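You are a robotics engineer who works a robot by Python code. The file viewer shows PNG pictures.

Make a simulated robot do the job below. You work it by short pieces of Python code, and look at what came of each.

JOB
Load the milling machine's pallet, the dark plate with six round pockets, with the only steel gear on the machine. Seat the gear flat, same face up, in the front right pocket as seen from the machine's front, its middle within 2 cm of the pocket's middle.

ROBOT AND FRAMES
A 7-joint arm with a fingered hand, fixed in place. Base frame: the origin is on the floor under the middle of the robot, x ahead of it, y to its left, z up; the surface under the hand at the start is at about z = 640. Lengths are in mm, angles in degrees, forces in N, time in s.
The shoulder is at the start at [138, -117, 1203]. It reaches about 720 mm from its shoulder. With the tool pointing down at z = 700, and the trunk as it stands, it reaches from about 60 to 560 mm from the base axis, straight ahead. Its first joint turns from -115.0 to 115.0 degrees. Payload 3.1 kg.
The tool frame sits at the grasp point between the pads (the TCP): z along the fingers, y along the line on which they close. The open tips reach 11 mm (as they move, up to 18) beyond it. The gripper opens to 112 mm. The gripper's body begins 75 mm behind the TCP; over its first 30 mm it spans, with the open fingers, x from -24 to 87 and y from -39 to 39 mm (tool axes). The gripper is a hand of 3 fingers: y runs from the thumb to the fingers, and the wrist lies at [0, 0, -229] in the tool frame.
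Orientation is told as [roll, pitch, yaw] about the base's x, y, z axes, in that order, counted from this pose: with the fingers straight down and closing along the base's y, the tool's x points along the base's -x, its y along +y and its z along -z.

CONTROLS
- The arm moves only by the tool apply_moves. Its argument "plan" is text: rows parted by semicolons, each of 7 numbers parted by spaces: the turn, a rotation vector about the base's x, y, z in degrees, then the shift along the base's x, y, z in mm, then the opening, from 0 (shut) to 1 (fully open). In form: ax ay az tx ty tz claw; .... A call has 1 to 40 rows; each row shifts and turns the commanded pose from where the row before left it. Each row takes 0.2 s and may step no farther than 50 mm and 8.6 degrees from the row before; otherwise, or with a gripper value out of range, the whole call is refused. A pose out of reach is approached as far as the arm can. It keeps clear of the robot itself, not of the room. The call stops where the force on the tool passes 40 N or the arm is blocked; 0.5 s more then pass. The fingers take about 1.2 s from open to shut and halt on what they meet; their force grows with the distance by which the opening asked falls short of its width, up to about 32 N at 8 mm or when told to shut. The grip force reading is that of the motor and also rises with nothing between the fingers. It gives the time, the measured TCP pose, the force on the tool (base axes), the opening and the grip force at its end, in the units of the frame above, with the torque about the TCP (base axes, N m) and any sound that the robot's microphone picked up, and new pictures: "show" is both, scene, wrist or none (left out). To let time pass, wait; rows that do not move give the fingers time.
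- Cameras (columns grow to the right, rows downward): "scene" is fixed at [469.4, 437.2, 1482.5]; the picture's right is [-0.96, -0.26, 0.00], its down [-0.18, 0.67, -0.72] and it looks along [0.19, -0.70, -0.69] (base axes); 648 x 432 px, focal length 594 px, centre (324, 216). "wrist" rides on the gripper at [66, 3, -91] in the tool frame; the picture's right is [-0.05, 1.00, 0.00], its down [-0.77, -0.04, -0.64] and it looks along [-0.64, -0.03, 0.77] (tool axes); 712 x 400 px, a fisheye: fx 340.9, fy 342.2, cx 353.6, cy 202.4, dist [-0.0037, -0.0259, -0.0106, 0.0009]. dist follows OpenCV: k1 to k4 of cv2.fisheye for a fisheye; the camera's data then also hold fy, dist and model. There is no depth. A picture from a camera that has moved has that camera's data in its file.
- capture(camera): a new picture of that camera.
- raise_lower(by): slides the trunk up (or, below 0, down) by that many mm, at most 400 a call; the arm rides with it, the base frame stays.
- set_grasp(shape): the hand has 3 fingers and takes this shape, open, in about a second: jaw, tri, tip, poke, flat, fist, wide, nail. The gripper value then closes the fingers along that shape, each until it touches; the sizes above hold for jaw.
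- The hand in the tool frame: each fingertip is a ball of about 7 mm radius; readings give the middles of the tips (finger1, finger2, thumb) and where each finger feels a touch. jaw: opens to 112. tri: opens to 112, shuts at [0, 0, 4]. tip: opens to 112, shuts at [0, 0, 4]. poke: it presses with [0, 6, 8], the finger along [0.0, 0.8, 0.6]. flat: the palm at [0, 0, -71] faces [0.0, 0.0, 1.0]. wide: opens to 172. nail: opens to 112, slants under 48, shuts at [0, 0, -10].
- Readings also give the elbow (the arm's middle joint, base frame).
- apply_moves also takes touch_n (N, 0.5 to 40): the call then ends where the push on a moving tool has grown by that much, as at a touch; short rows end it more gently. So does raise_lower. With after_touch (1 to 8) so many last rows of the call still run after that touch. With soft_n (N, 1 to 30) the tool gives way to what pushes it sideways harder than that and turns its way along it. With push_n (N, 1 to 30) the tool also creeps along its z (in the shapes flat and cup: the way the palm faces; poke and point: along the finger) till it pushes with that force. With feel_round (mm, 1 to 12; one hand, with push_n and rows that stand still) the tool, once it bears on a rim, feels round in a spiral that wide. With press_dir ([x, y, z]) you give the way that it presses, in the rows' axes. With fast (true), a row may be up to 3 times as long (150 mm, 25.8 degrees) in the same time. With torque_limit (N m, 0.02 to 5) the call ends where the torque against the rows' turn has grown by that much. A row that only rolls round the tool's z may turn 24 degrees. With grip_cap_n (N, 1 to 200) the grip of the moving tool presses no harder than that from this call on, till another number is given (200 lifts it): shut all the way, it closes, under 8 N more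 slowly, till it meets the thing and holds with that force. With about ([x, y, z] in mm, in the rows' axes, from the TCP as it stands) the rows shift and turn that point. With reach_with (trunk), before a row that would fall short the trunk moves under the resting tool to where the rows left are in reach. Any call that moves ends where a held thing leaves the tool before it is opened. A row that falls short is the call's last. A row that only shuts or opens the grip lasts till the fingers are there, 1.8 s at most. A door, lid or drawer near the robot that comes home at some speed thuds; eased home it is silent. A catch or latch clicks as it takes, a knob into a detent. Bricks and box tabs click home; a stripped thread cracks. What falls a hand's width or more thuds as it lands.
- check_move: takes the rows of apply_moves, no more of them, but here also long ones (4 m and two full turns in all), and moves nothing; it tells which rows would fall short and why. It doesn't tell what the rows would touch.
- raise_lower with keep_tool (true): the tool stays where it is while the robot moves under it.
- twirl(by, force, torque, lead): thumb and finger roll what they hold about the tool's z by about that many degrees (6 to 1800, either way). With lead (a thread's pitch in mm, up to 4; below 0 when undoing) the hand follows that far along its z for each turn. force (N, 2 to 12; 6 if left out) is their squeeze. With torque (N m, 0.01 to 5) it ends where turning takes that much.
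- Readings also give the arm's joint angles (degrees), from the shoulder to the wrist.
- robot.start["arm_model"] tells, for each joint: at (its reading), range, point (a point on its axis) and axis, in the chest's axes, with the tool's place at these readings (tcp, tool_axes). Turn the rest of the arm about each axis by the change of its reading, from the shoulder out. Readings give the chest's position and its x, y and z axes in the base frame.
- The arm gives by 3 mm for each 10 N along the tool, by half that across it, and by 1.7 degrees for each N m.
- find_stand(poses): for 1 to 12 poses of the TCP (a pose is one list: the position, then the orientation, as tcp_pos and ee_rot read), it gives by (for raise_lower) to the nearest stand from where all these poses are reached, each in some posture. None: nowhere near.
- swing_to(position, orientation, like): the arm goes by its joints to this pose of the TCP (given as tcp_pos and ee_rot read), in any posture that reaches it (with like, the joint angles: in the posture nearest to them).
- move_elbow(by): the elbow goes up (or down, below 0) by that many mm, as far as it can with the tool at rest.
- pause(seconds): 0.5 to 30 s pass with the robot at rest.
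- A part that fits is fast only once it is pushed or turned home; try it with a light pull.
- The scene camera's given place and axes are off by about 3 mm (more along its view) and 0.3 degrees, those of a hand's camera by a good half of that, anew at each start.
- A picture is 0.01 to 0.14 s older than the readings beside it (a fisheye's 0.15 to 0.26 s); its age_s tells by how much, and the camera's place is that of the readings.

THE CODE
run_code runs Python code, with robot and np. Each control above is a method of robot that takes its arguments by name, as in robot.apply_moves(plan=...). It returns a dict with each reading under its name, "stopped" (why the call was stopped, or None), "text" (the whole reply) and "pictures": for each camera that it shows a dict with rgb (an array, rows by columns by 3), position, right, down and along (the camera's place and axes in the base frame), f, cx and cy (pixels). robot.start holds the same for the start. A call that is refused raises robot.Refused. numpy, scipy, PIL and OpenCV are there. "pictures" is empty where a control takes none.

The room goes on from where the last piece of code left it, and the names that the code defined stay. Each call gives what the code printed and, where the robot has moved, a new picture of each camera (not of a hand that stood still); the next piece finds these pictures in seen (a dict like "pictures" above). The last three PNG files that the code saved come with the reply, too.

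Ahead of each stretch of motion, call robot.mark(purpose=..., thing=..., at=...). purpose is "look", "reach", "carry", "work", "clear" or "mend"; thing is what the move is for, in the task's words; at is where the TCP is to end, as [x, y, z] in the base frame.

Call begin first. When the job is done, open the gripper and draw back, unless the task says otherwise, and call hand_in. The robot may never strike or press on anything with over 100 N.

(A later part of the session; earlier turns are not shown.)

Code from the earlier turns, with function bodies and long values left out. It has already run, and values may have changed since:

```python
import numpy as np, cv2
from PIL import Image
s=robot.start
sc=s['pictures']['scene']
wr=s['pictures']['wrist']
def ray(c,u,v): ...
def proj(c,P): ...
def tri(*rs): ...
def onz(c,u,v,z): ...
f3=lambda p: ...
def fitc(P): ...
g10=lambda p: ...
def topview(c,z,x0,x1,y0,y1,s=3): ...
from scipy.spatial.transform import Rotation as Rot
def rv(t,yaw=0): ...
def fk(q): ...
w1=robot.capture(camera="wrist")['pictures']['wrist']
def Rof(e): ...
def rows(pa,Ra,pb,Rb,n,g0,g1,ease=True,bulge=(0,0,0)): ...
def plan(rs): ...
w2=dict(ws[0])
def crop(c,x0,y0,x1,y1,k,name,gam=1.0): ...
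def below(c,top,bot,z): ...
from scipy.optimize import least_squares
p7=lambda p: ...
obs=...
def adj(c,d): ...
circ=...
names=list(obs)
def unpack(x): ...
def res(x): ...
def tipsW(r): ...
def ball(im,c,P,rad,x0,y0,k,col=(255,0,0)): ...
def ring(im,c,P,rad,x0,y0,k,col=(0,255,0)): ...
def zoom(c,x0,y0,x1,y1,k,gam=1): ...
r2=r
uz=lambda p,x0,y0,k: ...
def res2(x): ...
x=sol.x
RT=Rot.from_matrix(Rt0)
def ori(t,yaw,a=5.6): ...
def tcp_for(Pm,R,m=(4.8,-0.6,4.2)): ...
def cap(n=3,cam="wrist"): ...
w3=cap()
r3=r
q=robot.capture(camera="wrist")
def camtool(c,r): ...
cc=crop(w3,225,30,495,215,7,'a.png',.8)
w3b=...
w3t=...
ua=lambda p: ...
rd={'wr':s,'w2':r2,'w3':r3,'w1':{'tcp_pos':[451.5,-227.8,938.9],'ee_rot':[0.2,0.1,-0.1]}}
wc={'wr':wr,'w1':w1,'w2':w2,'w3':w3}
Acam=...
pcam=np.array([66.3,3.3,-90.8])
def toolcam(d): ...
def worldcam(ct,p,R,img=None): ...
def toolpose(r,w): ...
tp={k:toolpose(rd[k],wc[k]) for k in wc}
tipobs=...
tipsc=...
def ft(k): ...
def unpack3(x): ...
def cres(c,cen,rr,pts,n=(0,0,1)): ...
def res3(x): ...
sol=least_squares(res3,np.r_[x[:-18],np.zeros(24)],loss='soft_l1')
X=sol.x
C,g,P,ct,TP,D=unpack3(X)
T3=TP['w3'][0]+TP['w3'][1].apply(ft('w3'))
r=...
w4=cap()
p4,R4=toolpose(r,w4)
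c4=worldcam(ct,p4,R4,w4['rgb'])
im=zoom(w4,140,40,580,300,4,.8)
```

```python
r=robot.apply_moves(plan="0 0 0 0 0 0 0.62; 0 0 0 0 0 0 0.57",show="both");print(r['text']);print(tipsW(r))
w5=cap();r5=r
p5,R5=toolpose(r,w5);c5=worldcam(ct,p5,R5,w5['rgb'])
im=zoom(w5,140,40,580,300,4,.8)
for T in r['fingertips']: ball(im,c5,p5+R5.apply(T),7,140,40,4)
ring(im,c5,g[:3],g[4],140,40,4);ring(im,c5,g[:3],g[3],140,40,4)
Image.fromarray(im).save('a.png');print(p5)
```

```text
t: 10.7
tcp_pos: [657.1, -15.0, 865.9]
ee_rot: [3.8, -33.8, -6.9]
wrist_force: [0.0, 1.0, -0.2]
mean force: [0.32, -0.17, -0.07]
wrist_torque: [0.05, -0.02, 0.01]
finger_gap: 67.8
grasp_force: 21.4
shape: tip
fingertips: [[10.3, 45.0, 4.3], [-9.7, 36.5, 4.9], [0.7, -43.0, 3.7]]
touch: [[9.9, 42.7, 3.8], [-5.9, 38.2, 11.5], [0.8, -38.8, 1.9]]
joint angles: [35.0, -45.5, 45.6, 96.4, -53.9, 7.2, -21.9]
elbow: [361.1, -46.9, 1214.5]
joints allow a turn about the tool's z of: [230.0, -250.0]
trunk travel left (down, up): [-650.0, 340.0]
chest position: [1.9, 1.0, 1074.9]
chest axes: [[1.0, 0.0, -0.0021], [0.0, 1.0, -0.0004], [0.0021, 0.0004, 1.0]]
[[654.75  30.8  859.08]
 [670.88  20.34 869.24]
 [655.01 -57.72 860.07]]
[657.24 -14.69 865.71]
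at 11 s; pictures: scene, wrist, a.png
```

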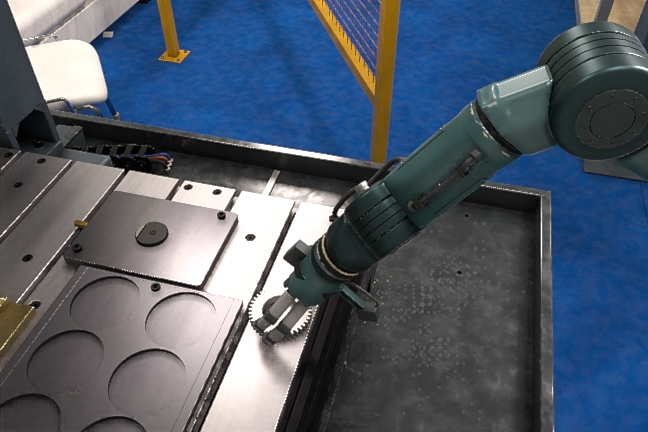

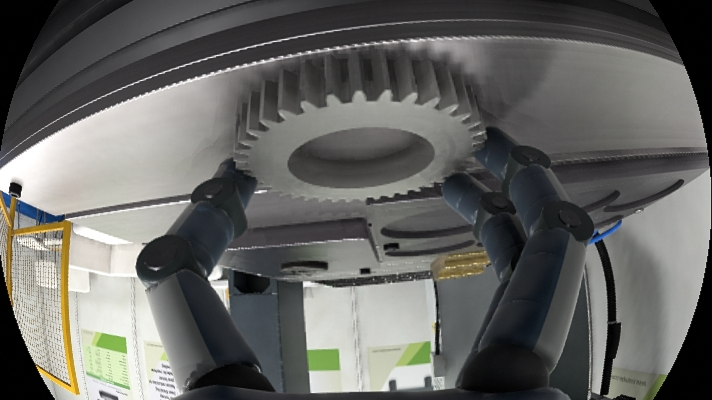

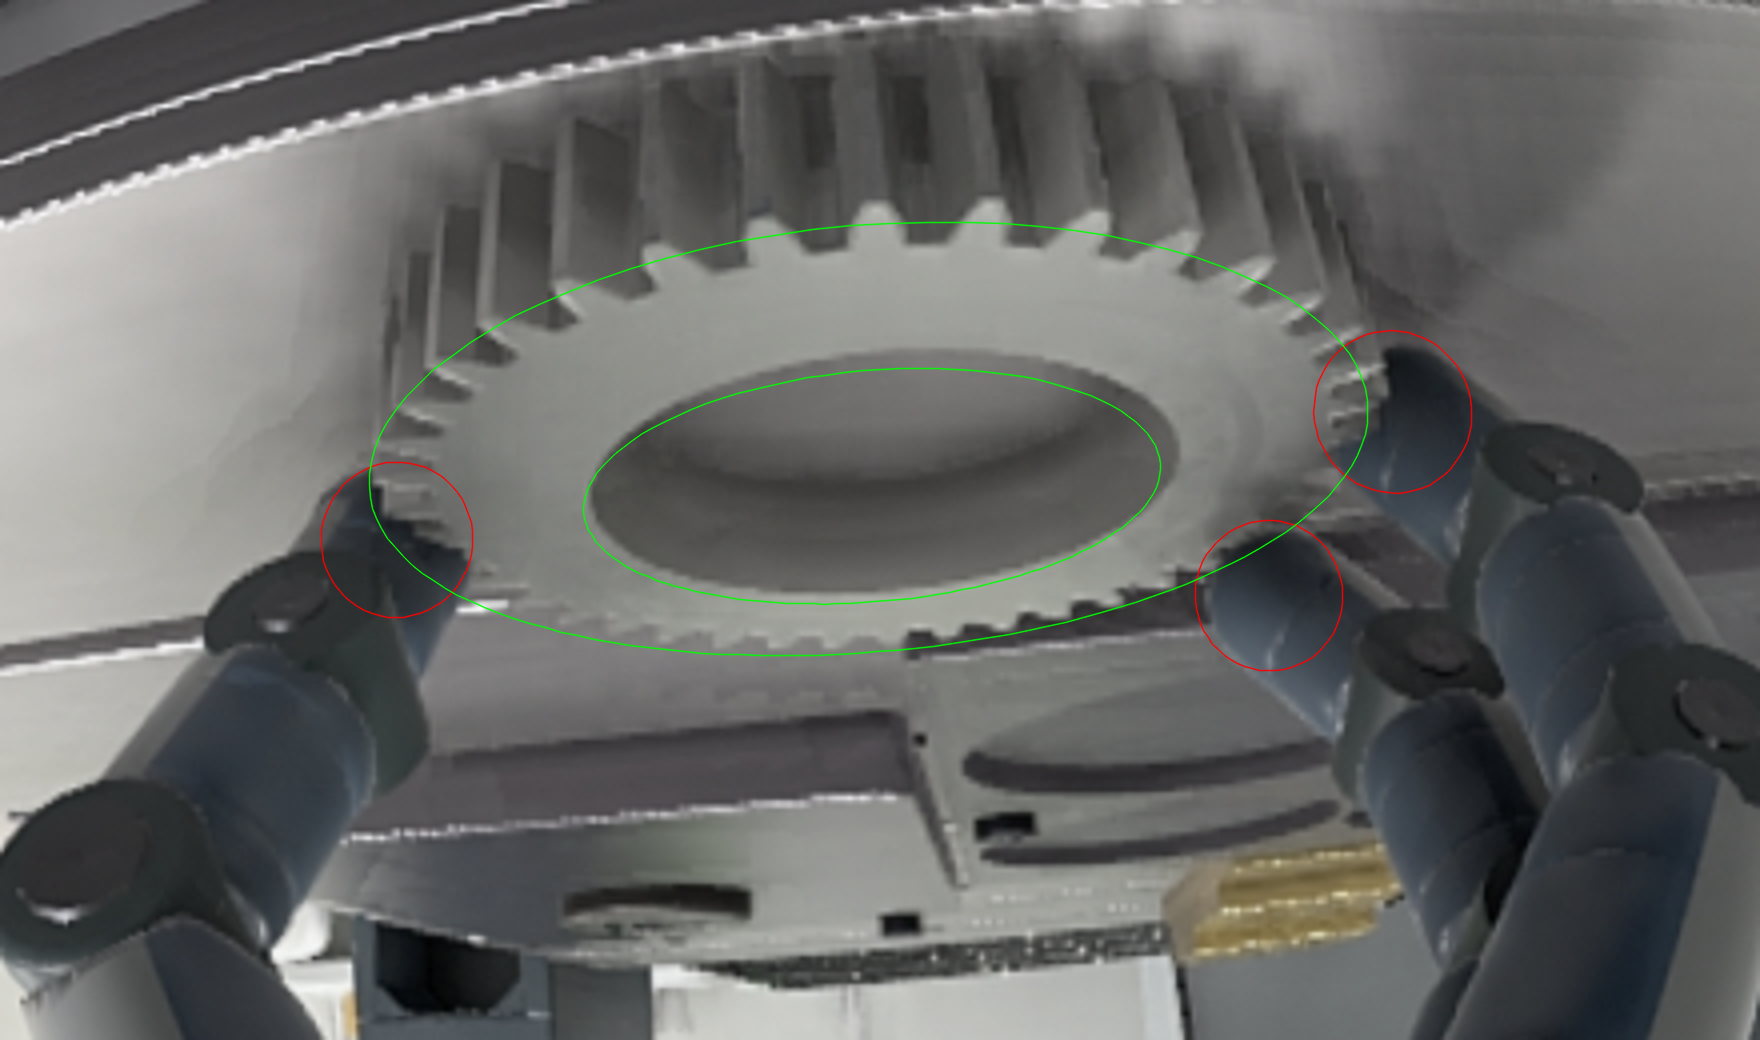

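```python
robot.mark(purpose="carry",thing="steel gear",at=[664,-12,896])
r=robot.apply_moves(plan="0 0 0 0 0 4 0.57; 0 0 0 0 0 8 0.57; 0 0 0 2 1 10 0.57; 0 0 0 5 2 8 0.57",show="both");print(r['text']);print(tipsW(r))
w6=cap();r6=r
p6,R6=toolpose(r,w6);c6=worldcam(ct,p6,R6,w6['rgb'])
im=zoom(w6,140,20,580,280,4,.8)
for T in r['fingertips']: ball(im,c6,p6+R6.apply(T),7,140,20,4)
ring(im,c6,g[:3]+p6-p5,g[4],140,20,4);ring(im,c6,g[:3]+p6-p5,g[3],140,20,4)
Image.fromarray(im).save('a.png');print(p6)
```

```text
t: 12.2
tcp_pos: [663.6, -11.4, 895.9]
ee_rot: [3.7, -33.7, -7.2]
wrist_force: [-1.3, 0.4, -3.8]
wrist_torque: [0.06, -0.04, 0.02]
finger_gap: 68.0
grasp_force: 16.5
shape: tip
fingertips: [[10.7, 46.2, 4.2], [-9.7, 36.5, 4.9], [0.7, -43.0, 3.7]]
touch: [[10.2, 42.0, 4.6], [-6.3, 38.3, 12.5], [1.2, -38.7, 2.5]]
joint angles: [26.0, -34.3, 39.4, 98.8, -31.4, 9.5, -46.1]
elbow: [360.1, -35.9, 1234.9]
joints allow a turn about the tool's z of: [300.0, -120.0]
trunk travel left (down, up): [-650.0, 340.0]
chest position: [2.2, 1.2, 1074.2]
chest axes: [[1.0, 0.0, -0.0023], [0.0, 1.0, -0.0007], [0.0023, 0.0007, 1.0]]
[[661.25  35.64 888.96]
 [677.61  23.86 899.17]
 [661.23 -54.11 890.13]]
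[663.72 -10.69 896.81]
at 12 s; pictures: scene, wrist, a.png
```

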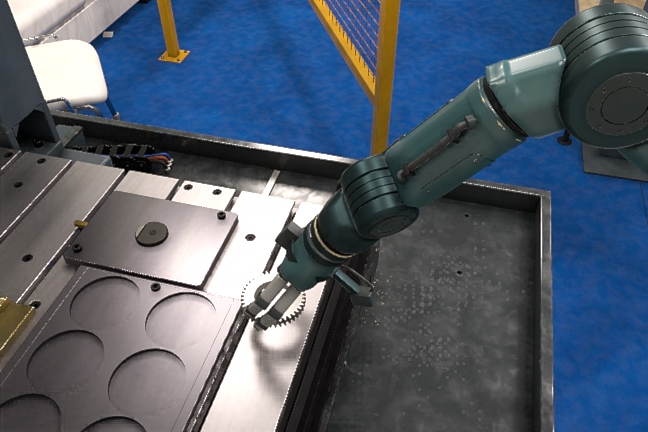

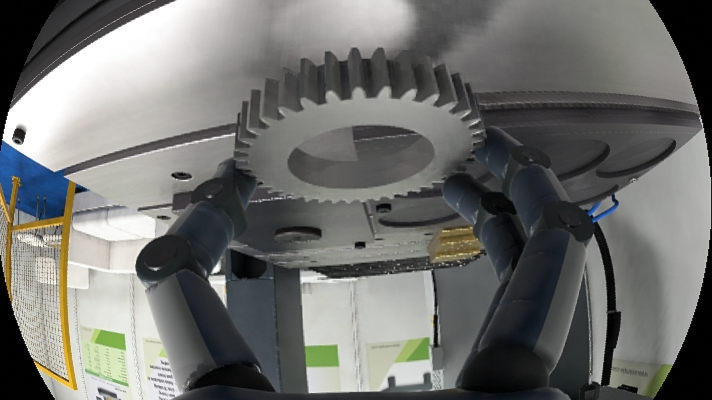

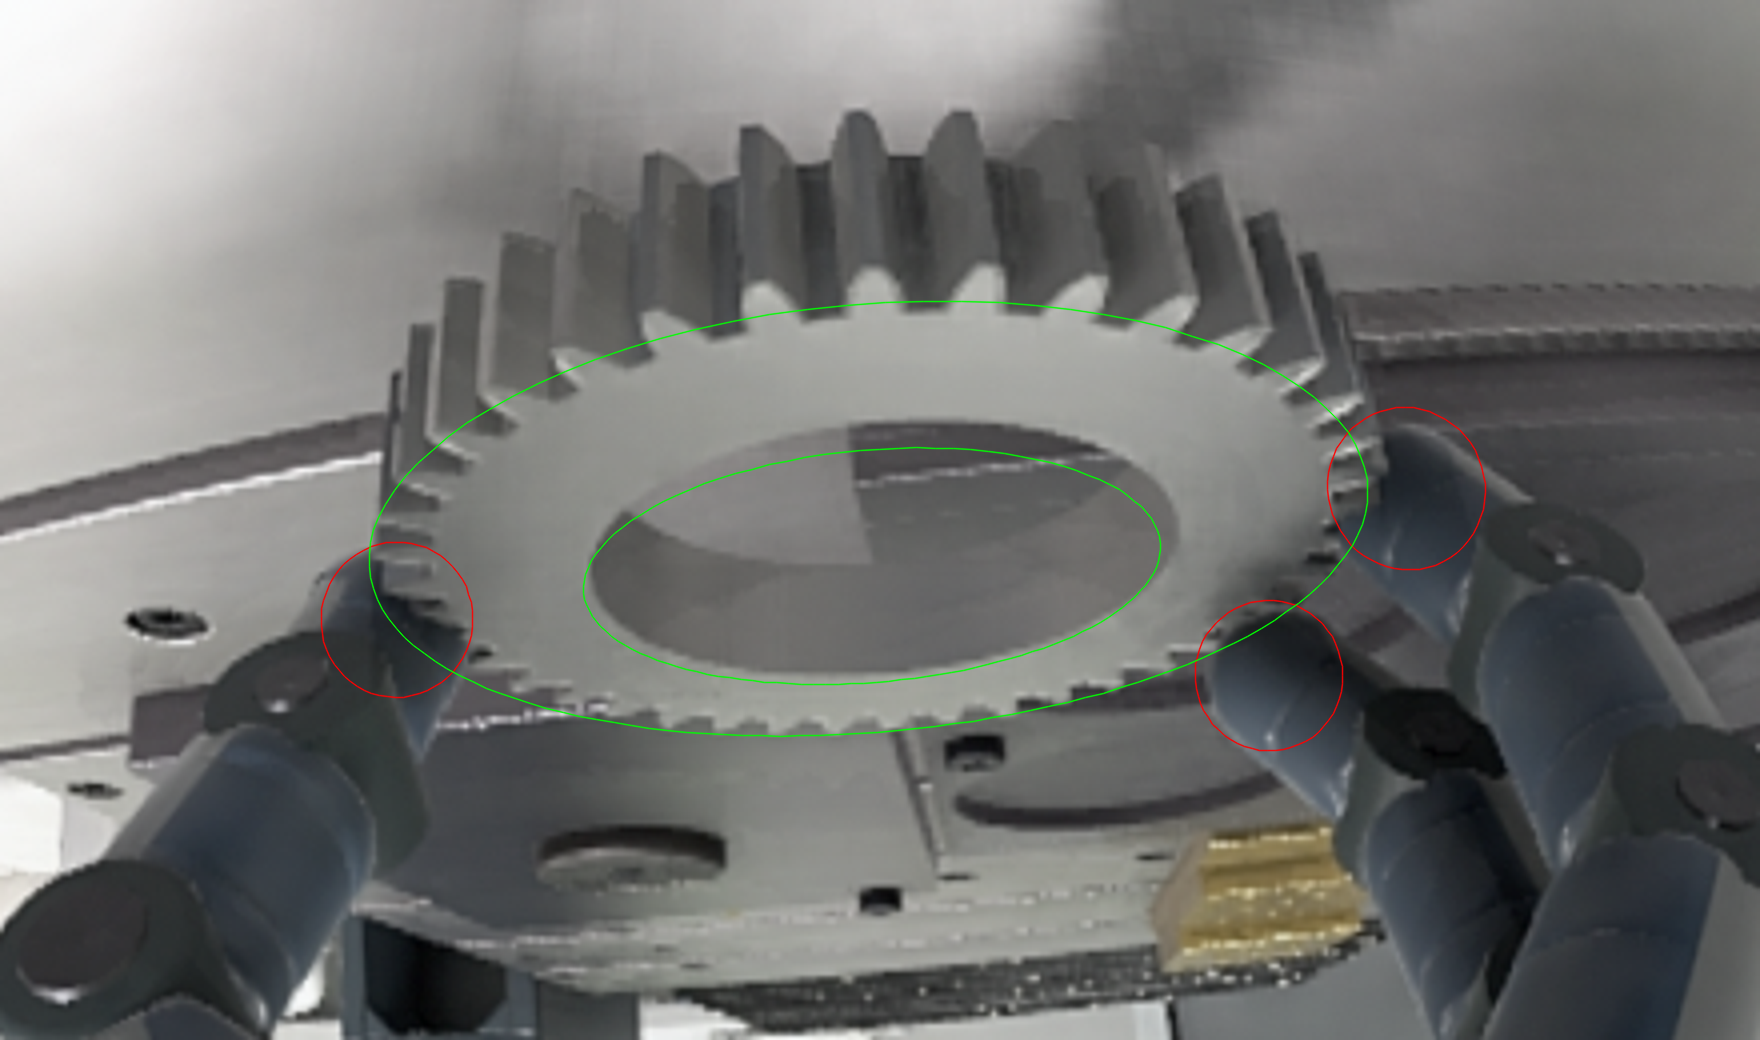

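```python
u6=lambda p:uz(p,140,20,4)
b6=[u6(p) for p in [(590,570),(622,512),(720,458),(848,425),(950,420),(1060,432),(1135,462),(1180,530),(1150,585),(1050,640),(920,670),(800,674),(680,655),(615,615)]]
t6=[u6(p) for p in [(870,265),(990,263),(1100,275),(1194,296),(1270,330),(1324,368),(1360,405),(757,282),(650,312),(556,350),(480,392),(426,436),(394,480),(379,522),(838,736),(895,733),(780,734)]]
bt6=[u6(p) for p in [(857,110),(965,110),(750,126),(652,152),(1218,175),(1272,212),(508,233),(452,279),(415,324)]]
def fitgear(c,b,t,bt,x0):
    def f(v):
        n=np.array([v[3],v[4],1.]);n/=np.linalg.norm(n)
        return np.r_[cres(c,v[:3],g[3],b,n),cres(c,v[:3],g[4],t,n),cres(c,v[:3]-n*v[5],g[4],bt,n) if bt else [v[5]-12]]
    so=least_squares(f,np.r_[x0,0,0,12],loss='soft_l1');return so.x,np.abs(so.fun).max()
v,e=fitgear(c6,b6,t6,bt6,g[:3]+p6-p5);print(v,np.degrees(v[3:5]),e)
gt=R6.inv().apply(v[:3]-p6);nt=R6.inv().apply(np.array([v[3],v[4],1])/np.linalg.norm([v[3],v[4],1]));print('gear top centre in tool',gt,nt)
# level the gear and yaw by -12
nw=R6.apply(nt);ax=np.cross(nw,[0,0,1]);Rl=Rot.from_rotvec(ax)
Rp=Rot.from_euler('z',-12,degrees=True)*Rl*R6
Gh=np.array([771.0,32.8,861.3+12+9]);ph=Gh-Rp.apply(gt)
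print(ph,(Rp*RT.inv()).as_euler('xyz',degrees=True))
rs=rows(p6,R6,ph,Rp,8,.57,.57,bulge=(0,0,7))
print(robot.check_move(plan=plan(rs+[[0,0,0,0,0,-14,.57]]))['text'])
```

```text
[660.47  -8.97 893.21  -0.02   0.    12.28] [-1.36  0.2 ] 1.203953173564957
gear top centre in tool [4.87 1.23 1.17] [-0.53  0.05 -0.84]
[773.91  30.41 885.82] [  3.73 -32.33 -19.22]
every row is in reach
fingertips at the last pose, as now bent (base frame): [[782.0, 77.0, 865.0], [795.0, 63.0, 874.0], [763.0, -11.0, 866.0]]
at 12 s; pictures: scene, wrist
```

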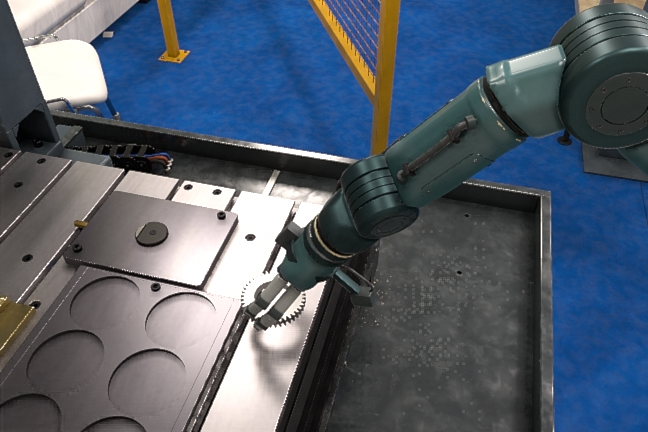

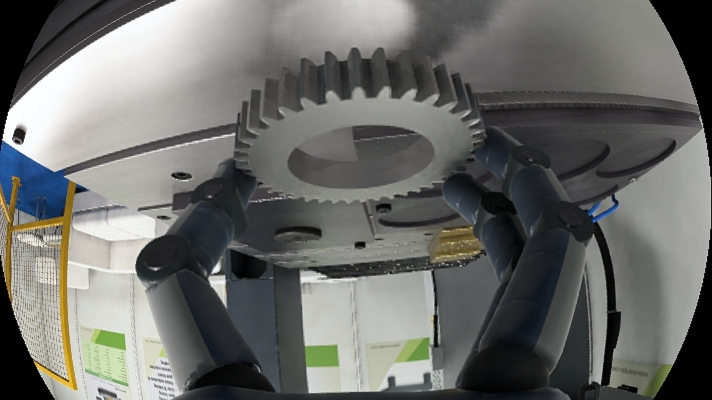

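```python
robot.mark(purpose="carry",thing="steel gear",at=ph.round(1).tolist())
r=robot.apply_moves(plan=plan(rs),show="both");print(r['text']);print(tipsW(r))
w7=cap();r7=r;s7=cap(3,"scene")
p7_,R7=toolpose(r,w7);c7=worldcam(ct,p7_,R7,w7['rgb'])
G7=p7_+R7.apply(gt);print(p7_,G7,R7.apply(nt))
im=zoom(w7,140,0,580,280,4,.8)
ring(im,c7,G7,g[4],140,0,4);ring(im,c7,G7,g[3],140,0,4);ring(im,c7,g[5:8],g[8],140,0,4,(255,0,0))
Image.fromarray(im).save('a.png')
im=zoom(s7,110,250,260,370,10,.8)
Image.fromarray(im).save('c.png')
ring(im,C['sc'],G7,g[4],110,250,10);ring(im,C['sc'],G7,g[3],110,250,10);ring(im,C['sc'],g[5:8],g[8],110,250,10,(255,0,0))
Image.fromarray(im).save('b.png')
```

```text
t: 14.4
tcp_pos: [774.8, 31.0, 885.9]
ee_rot: [3.6, -32.7, -18.8]
wrist_force: [0.0, 0.6, -3.1]
wrist_torque: [-0.01, 0.01, -0.01]
finger_gap: 67.9
grasp_force: 16.2
shape: tip
fingertips: [[10.7, 46.2, 4.2], [-9.7, 36.5, 4.9], [0.7, -43.0, 3.7]]
touch: [[10.2, 42.0, 3.9], [-5.9, 39.3, 11.0], [1.4, -38.8, 1.7]]
joint angles: [4.9, -13.4, 68.8, 41.6, -17.3, 39.6, -53.3]
elbow: [429.1, 22.9, 1128.0]
joints allow a turn about the tool's z of: [240.0, -120.0]
trunk travel left (down, up): [-650.0, 340.0]
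chest position: [3.3, 1.3, 1074.2]
chest axes: [[1.0, 0.0, -0.0029], [0.0, 1.0, -0.0012], [0.0029, 0.0012, 1.0]]
[[781.88  77.58 879.03]
 [795.69  62.69 888.95]
 [763.76 -10.33 880.14]]
[774.52  30.74 886.84] [771.62  33.1  883.3 ] [-0.01  0.    1.  ]
at 14 s; pictures: scene, wrist, a.png, c.png, b.png
```

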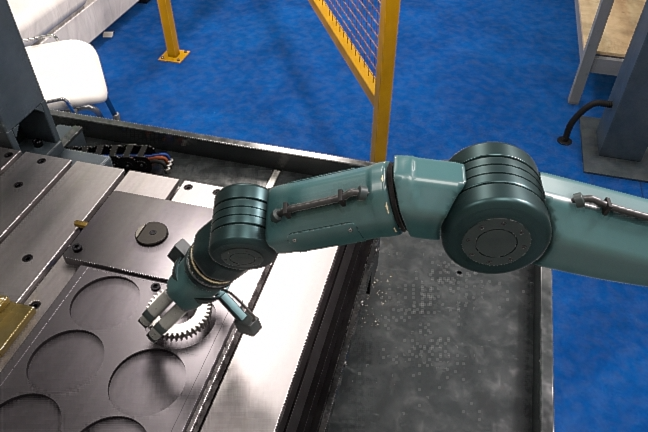

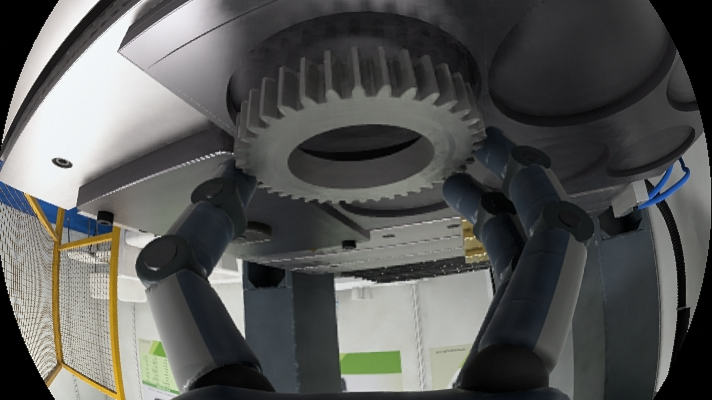

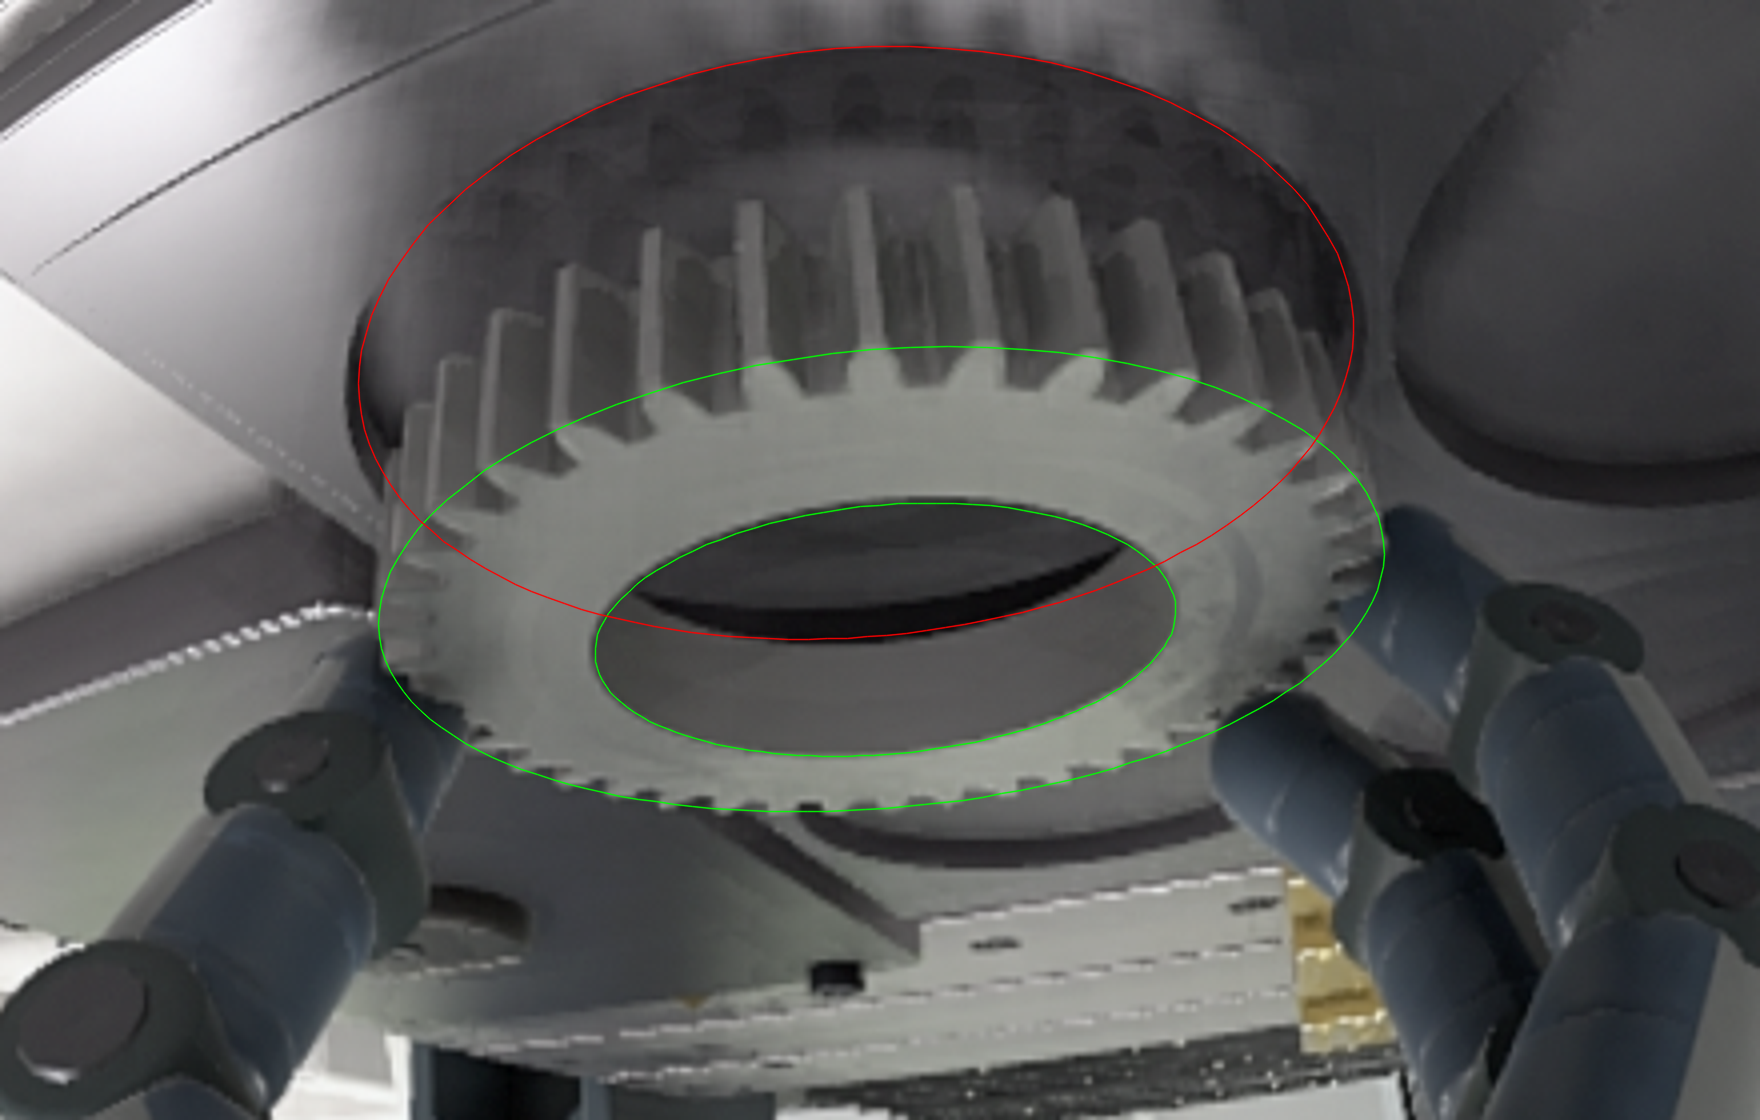

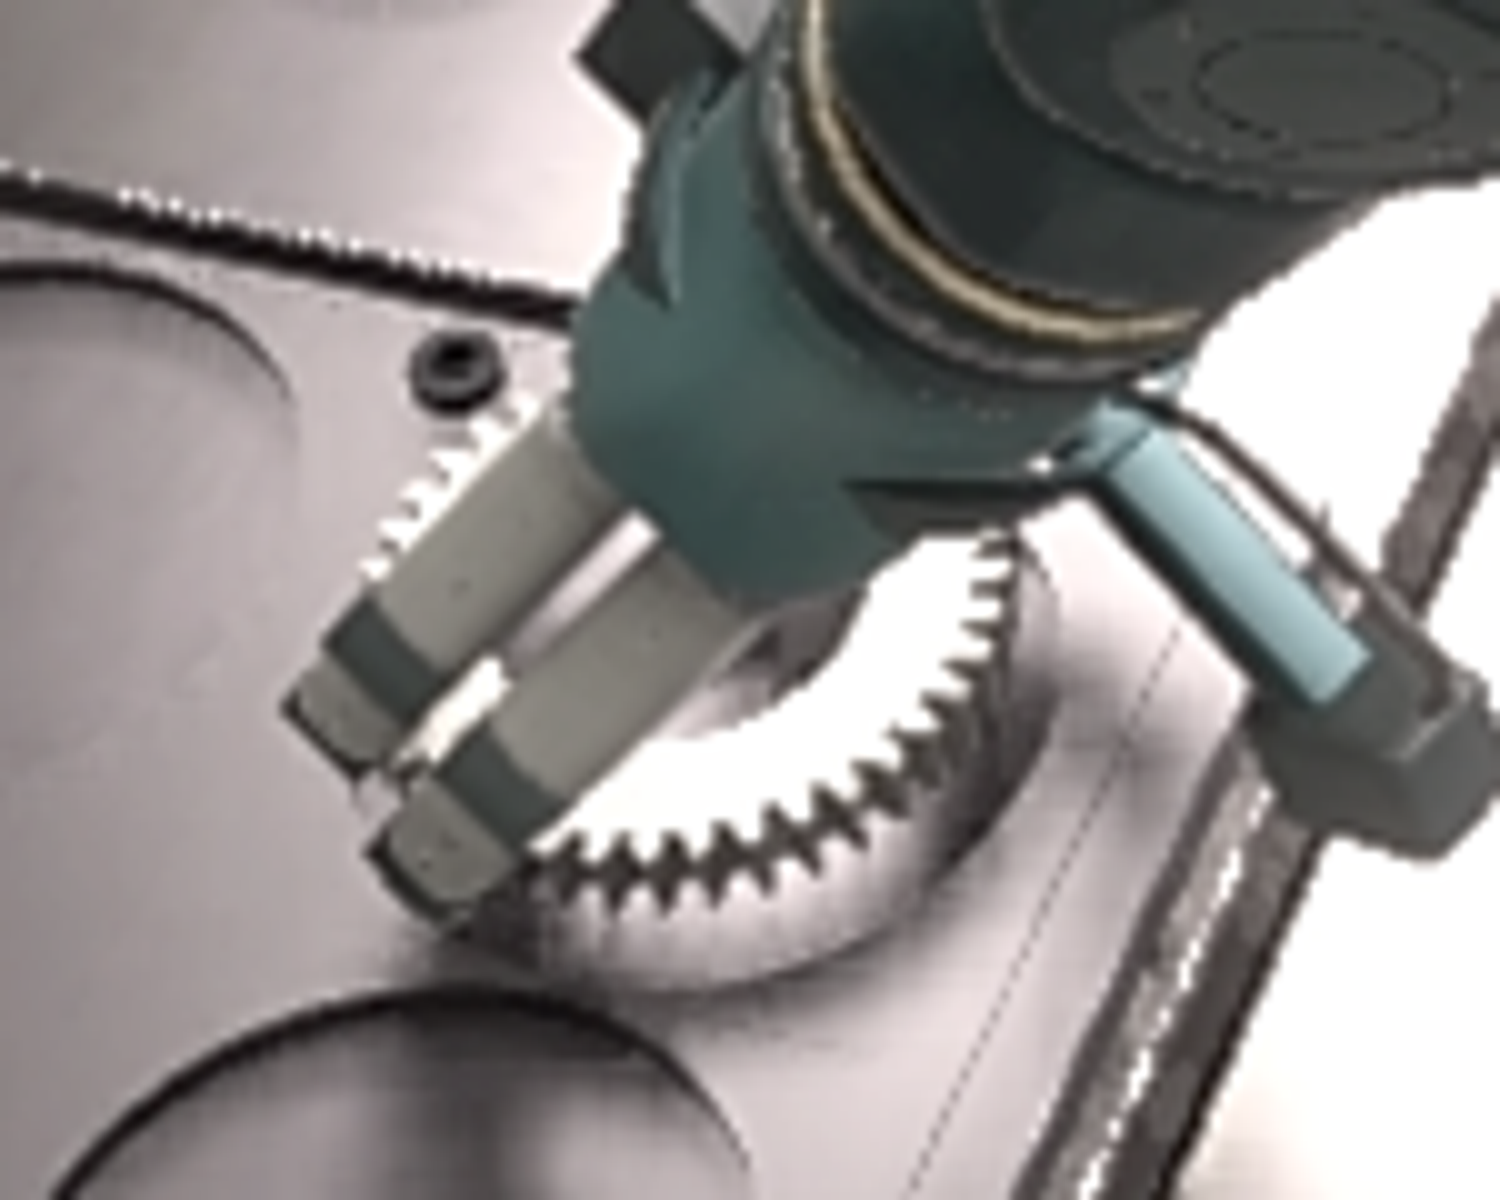

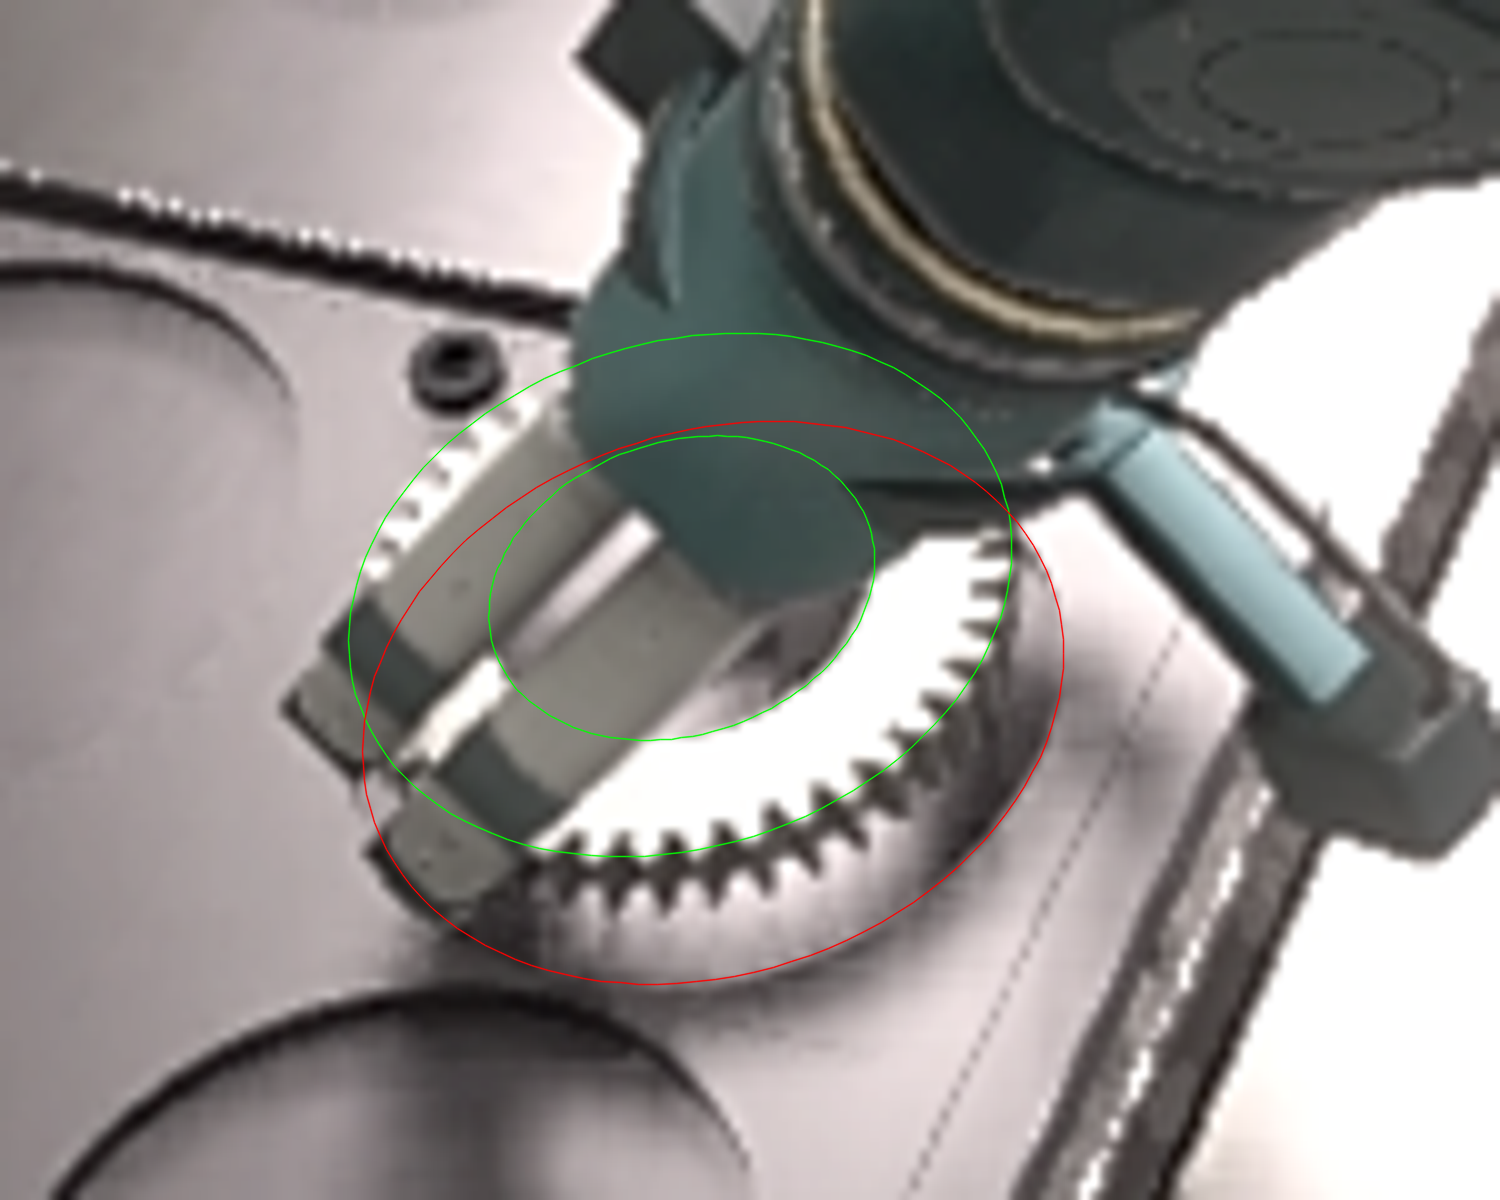

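```python
u7=lambda p:uz(p,140,0,4)
rim=[u7(p) for p in [(345,390),(352,335),(372,295),(352,440),(380,497),(470,180),(600,103),(750,58),(890,44),(1000,50),(1120,76),(1230,128),(1310,195),(1355,265),(1367,330),(1358,385)]]
flo=[u7(p) for p in [(660,597),(760,608),(850,607),(950,596),(1050,570),(1105,550)]]
for rr in (44.0,44.4,45.0):
    so=least_squares(lambda v:np.r_[cres(c7,v,rr,rim),cres(c7,v-[0,0,5.4],rr,flo)],g[5:8],loss='soft_l1');print(rr,so.x,so.x-G7,so.fun.round(1))
Image.fromarray(zoom(w7,210,0,510,180,6,.5)).save('a.png')
```

```text
44.0 [768.26  33.69 863.98] [ -3.36   0.59 -19.31] [-0.1 -0.3  0.6 -0.1 -0.1  0.4  0.   0.1  0.1 -0.1 -0.4 -0.   0.1 -0.2 -0.   0.2 -0.3 -0.3 -0.1 -0.2  0.5  0.7]
44.4 [769.14  33.44 863.35] [ -2.48   0.34 -19.94] [-0.1 -0.4  0.6 -0.2 -0.2  0.4  0.1  0.1  0.1 -0.1 -0.4 -0.   0.1 -0.3 -0.1  0.1 -0.2 -0.2 -0.1 -0.1  0.5  0.8]
45.0 [770.47  33.06 862.41] [ -1.16  -0.04 -20.89] [-0.1 -0.4  0.6 -0.2 -0.3  0.4  0.1  0.2  0.1 -0.  -0.4 -0.   0.1 -0.3 -0.1  0.1 -0.1 -0.1  0.  -0.   0.6  0.9]
at 14 s; pictures: a.png
```

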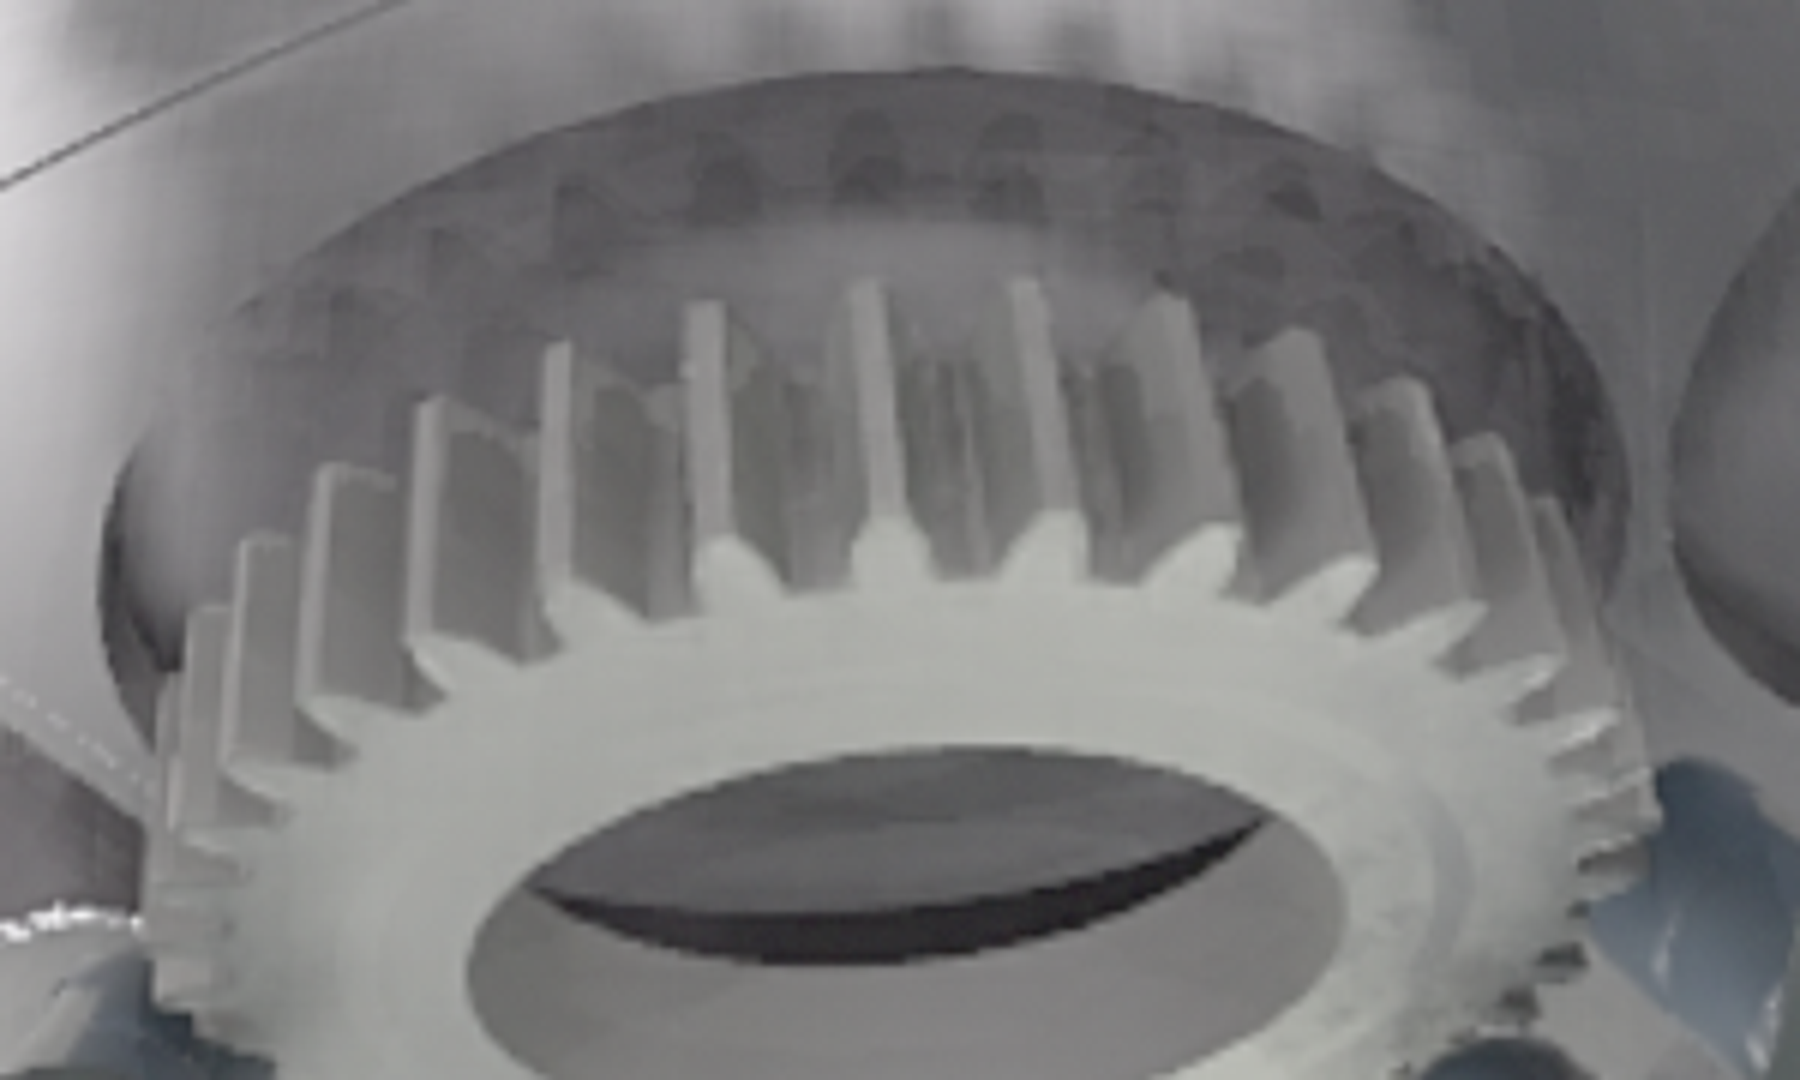

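```python
robot.mark(purpose="carry",thing="steel gear",at=[773,31,875])
r=robot.apply_moves(plan="0 0 0 -1.0 0.1 -3.5 0.57; 0 0 0 -0.6 0.1 -3 0.57; 0 0 0 0 0 -2 0.57; 0 0 0 0 0 -1.5 0.57; 0 0 0 0 0 -1 0.57; 0 0 0 0 0 -1 0.57; 0 0 0 0 0 -1 0.57; 0 0 0 0 0 -1 0.57",touch_n=3.5,show="both");print(r['text']);print(tipsW(r))
w8=cap();r8=r;s8=cap(3,"scene")
p8,R8=toolpose(r,w8);c8=worldcam(ct,p8,R8,w8['rgb']);G8=p8+R8.apply(gt);print(p8,G8)
Image.fromarray(zoom(w8,190,10,540,230,5,.55)).save('a.png')
Image.fromarray(zoom(s8,110,250,260,370,10,.8)).save('b.png')
```

```text
t: 16.3
tcp_pos: [771.5, 31.9, 874.6]
ee_rot: [3.6, -32.7, -18.7]
wrist_force: [0.4, 0.5, -2.2]
wrist_torque: [0.01, -0.03, -0.02]
finger_gap: 67.9
grasp_force: 16.4
shape: tip
fingertips: [[10.7, 46.2, 4.2], [-9.7, 36.5, 4.9], [0.7, -43.0, 3.7]]
touch: [[10.0, 42.1, 4.5], [-6.0, 38.9, 11.8], [0.7, -38.6, 1.3]]
joint angles: [5.3, -14.0, 69.2, 43.5, -18.4, 37.4, -51.8]
elbow: [431.5, 20.7, 1127.5]
joints allow a turn about the tool's z of: [240.0, -120.0]
trunk travel left (down, up): [-651.0, 339.0]
chest position: [3.2, 1.3, 1074.1]
chest axes: [[1.0, 0.0, -0.0028], [0.0, 1.0, -0.0012], [0.0028, 0.0012, 1.0]]
stopped in row 7: the force on the tool changed by as much as was asked; the commanded pose now lies on the row's line, as far along as the tool got
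[[778.5   78.49 867.73]
 [792.34  63.63 877.65]
 [760.53  -9.45 868.84]]
[772.6   32.08 875.19] [769.69  34.43 871.65]
at 16 s; pictures: scene, wrist, a.png, b.png
```

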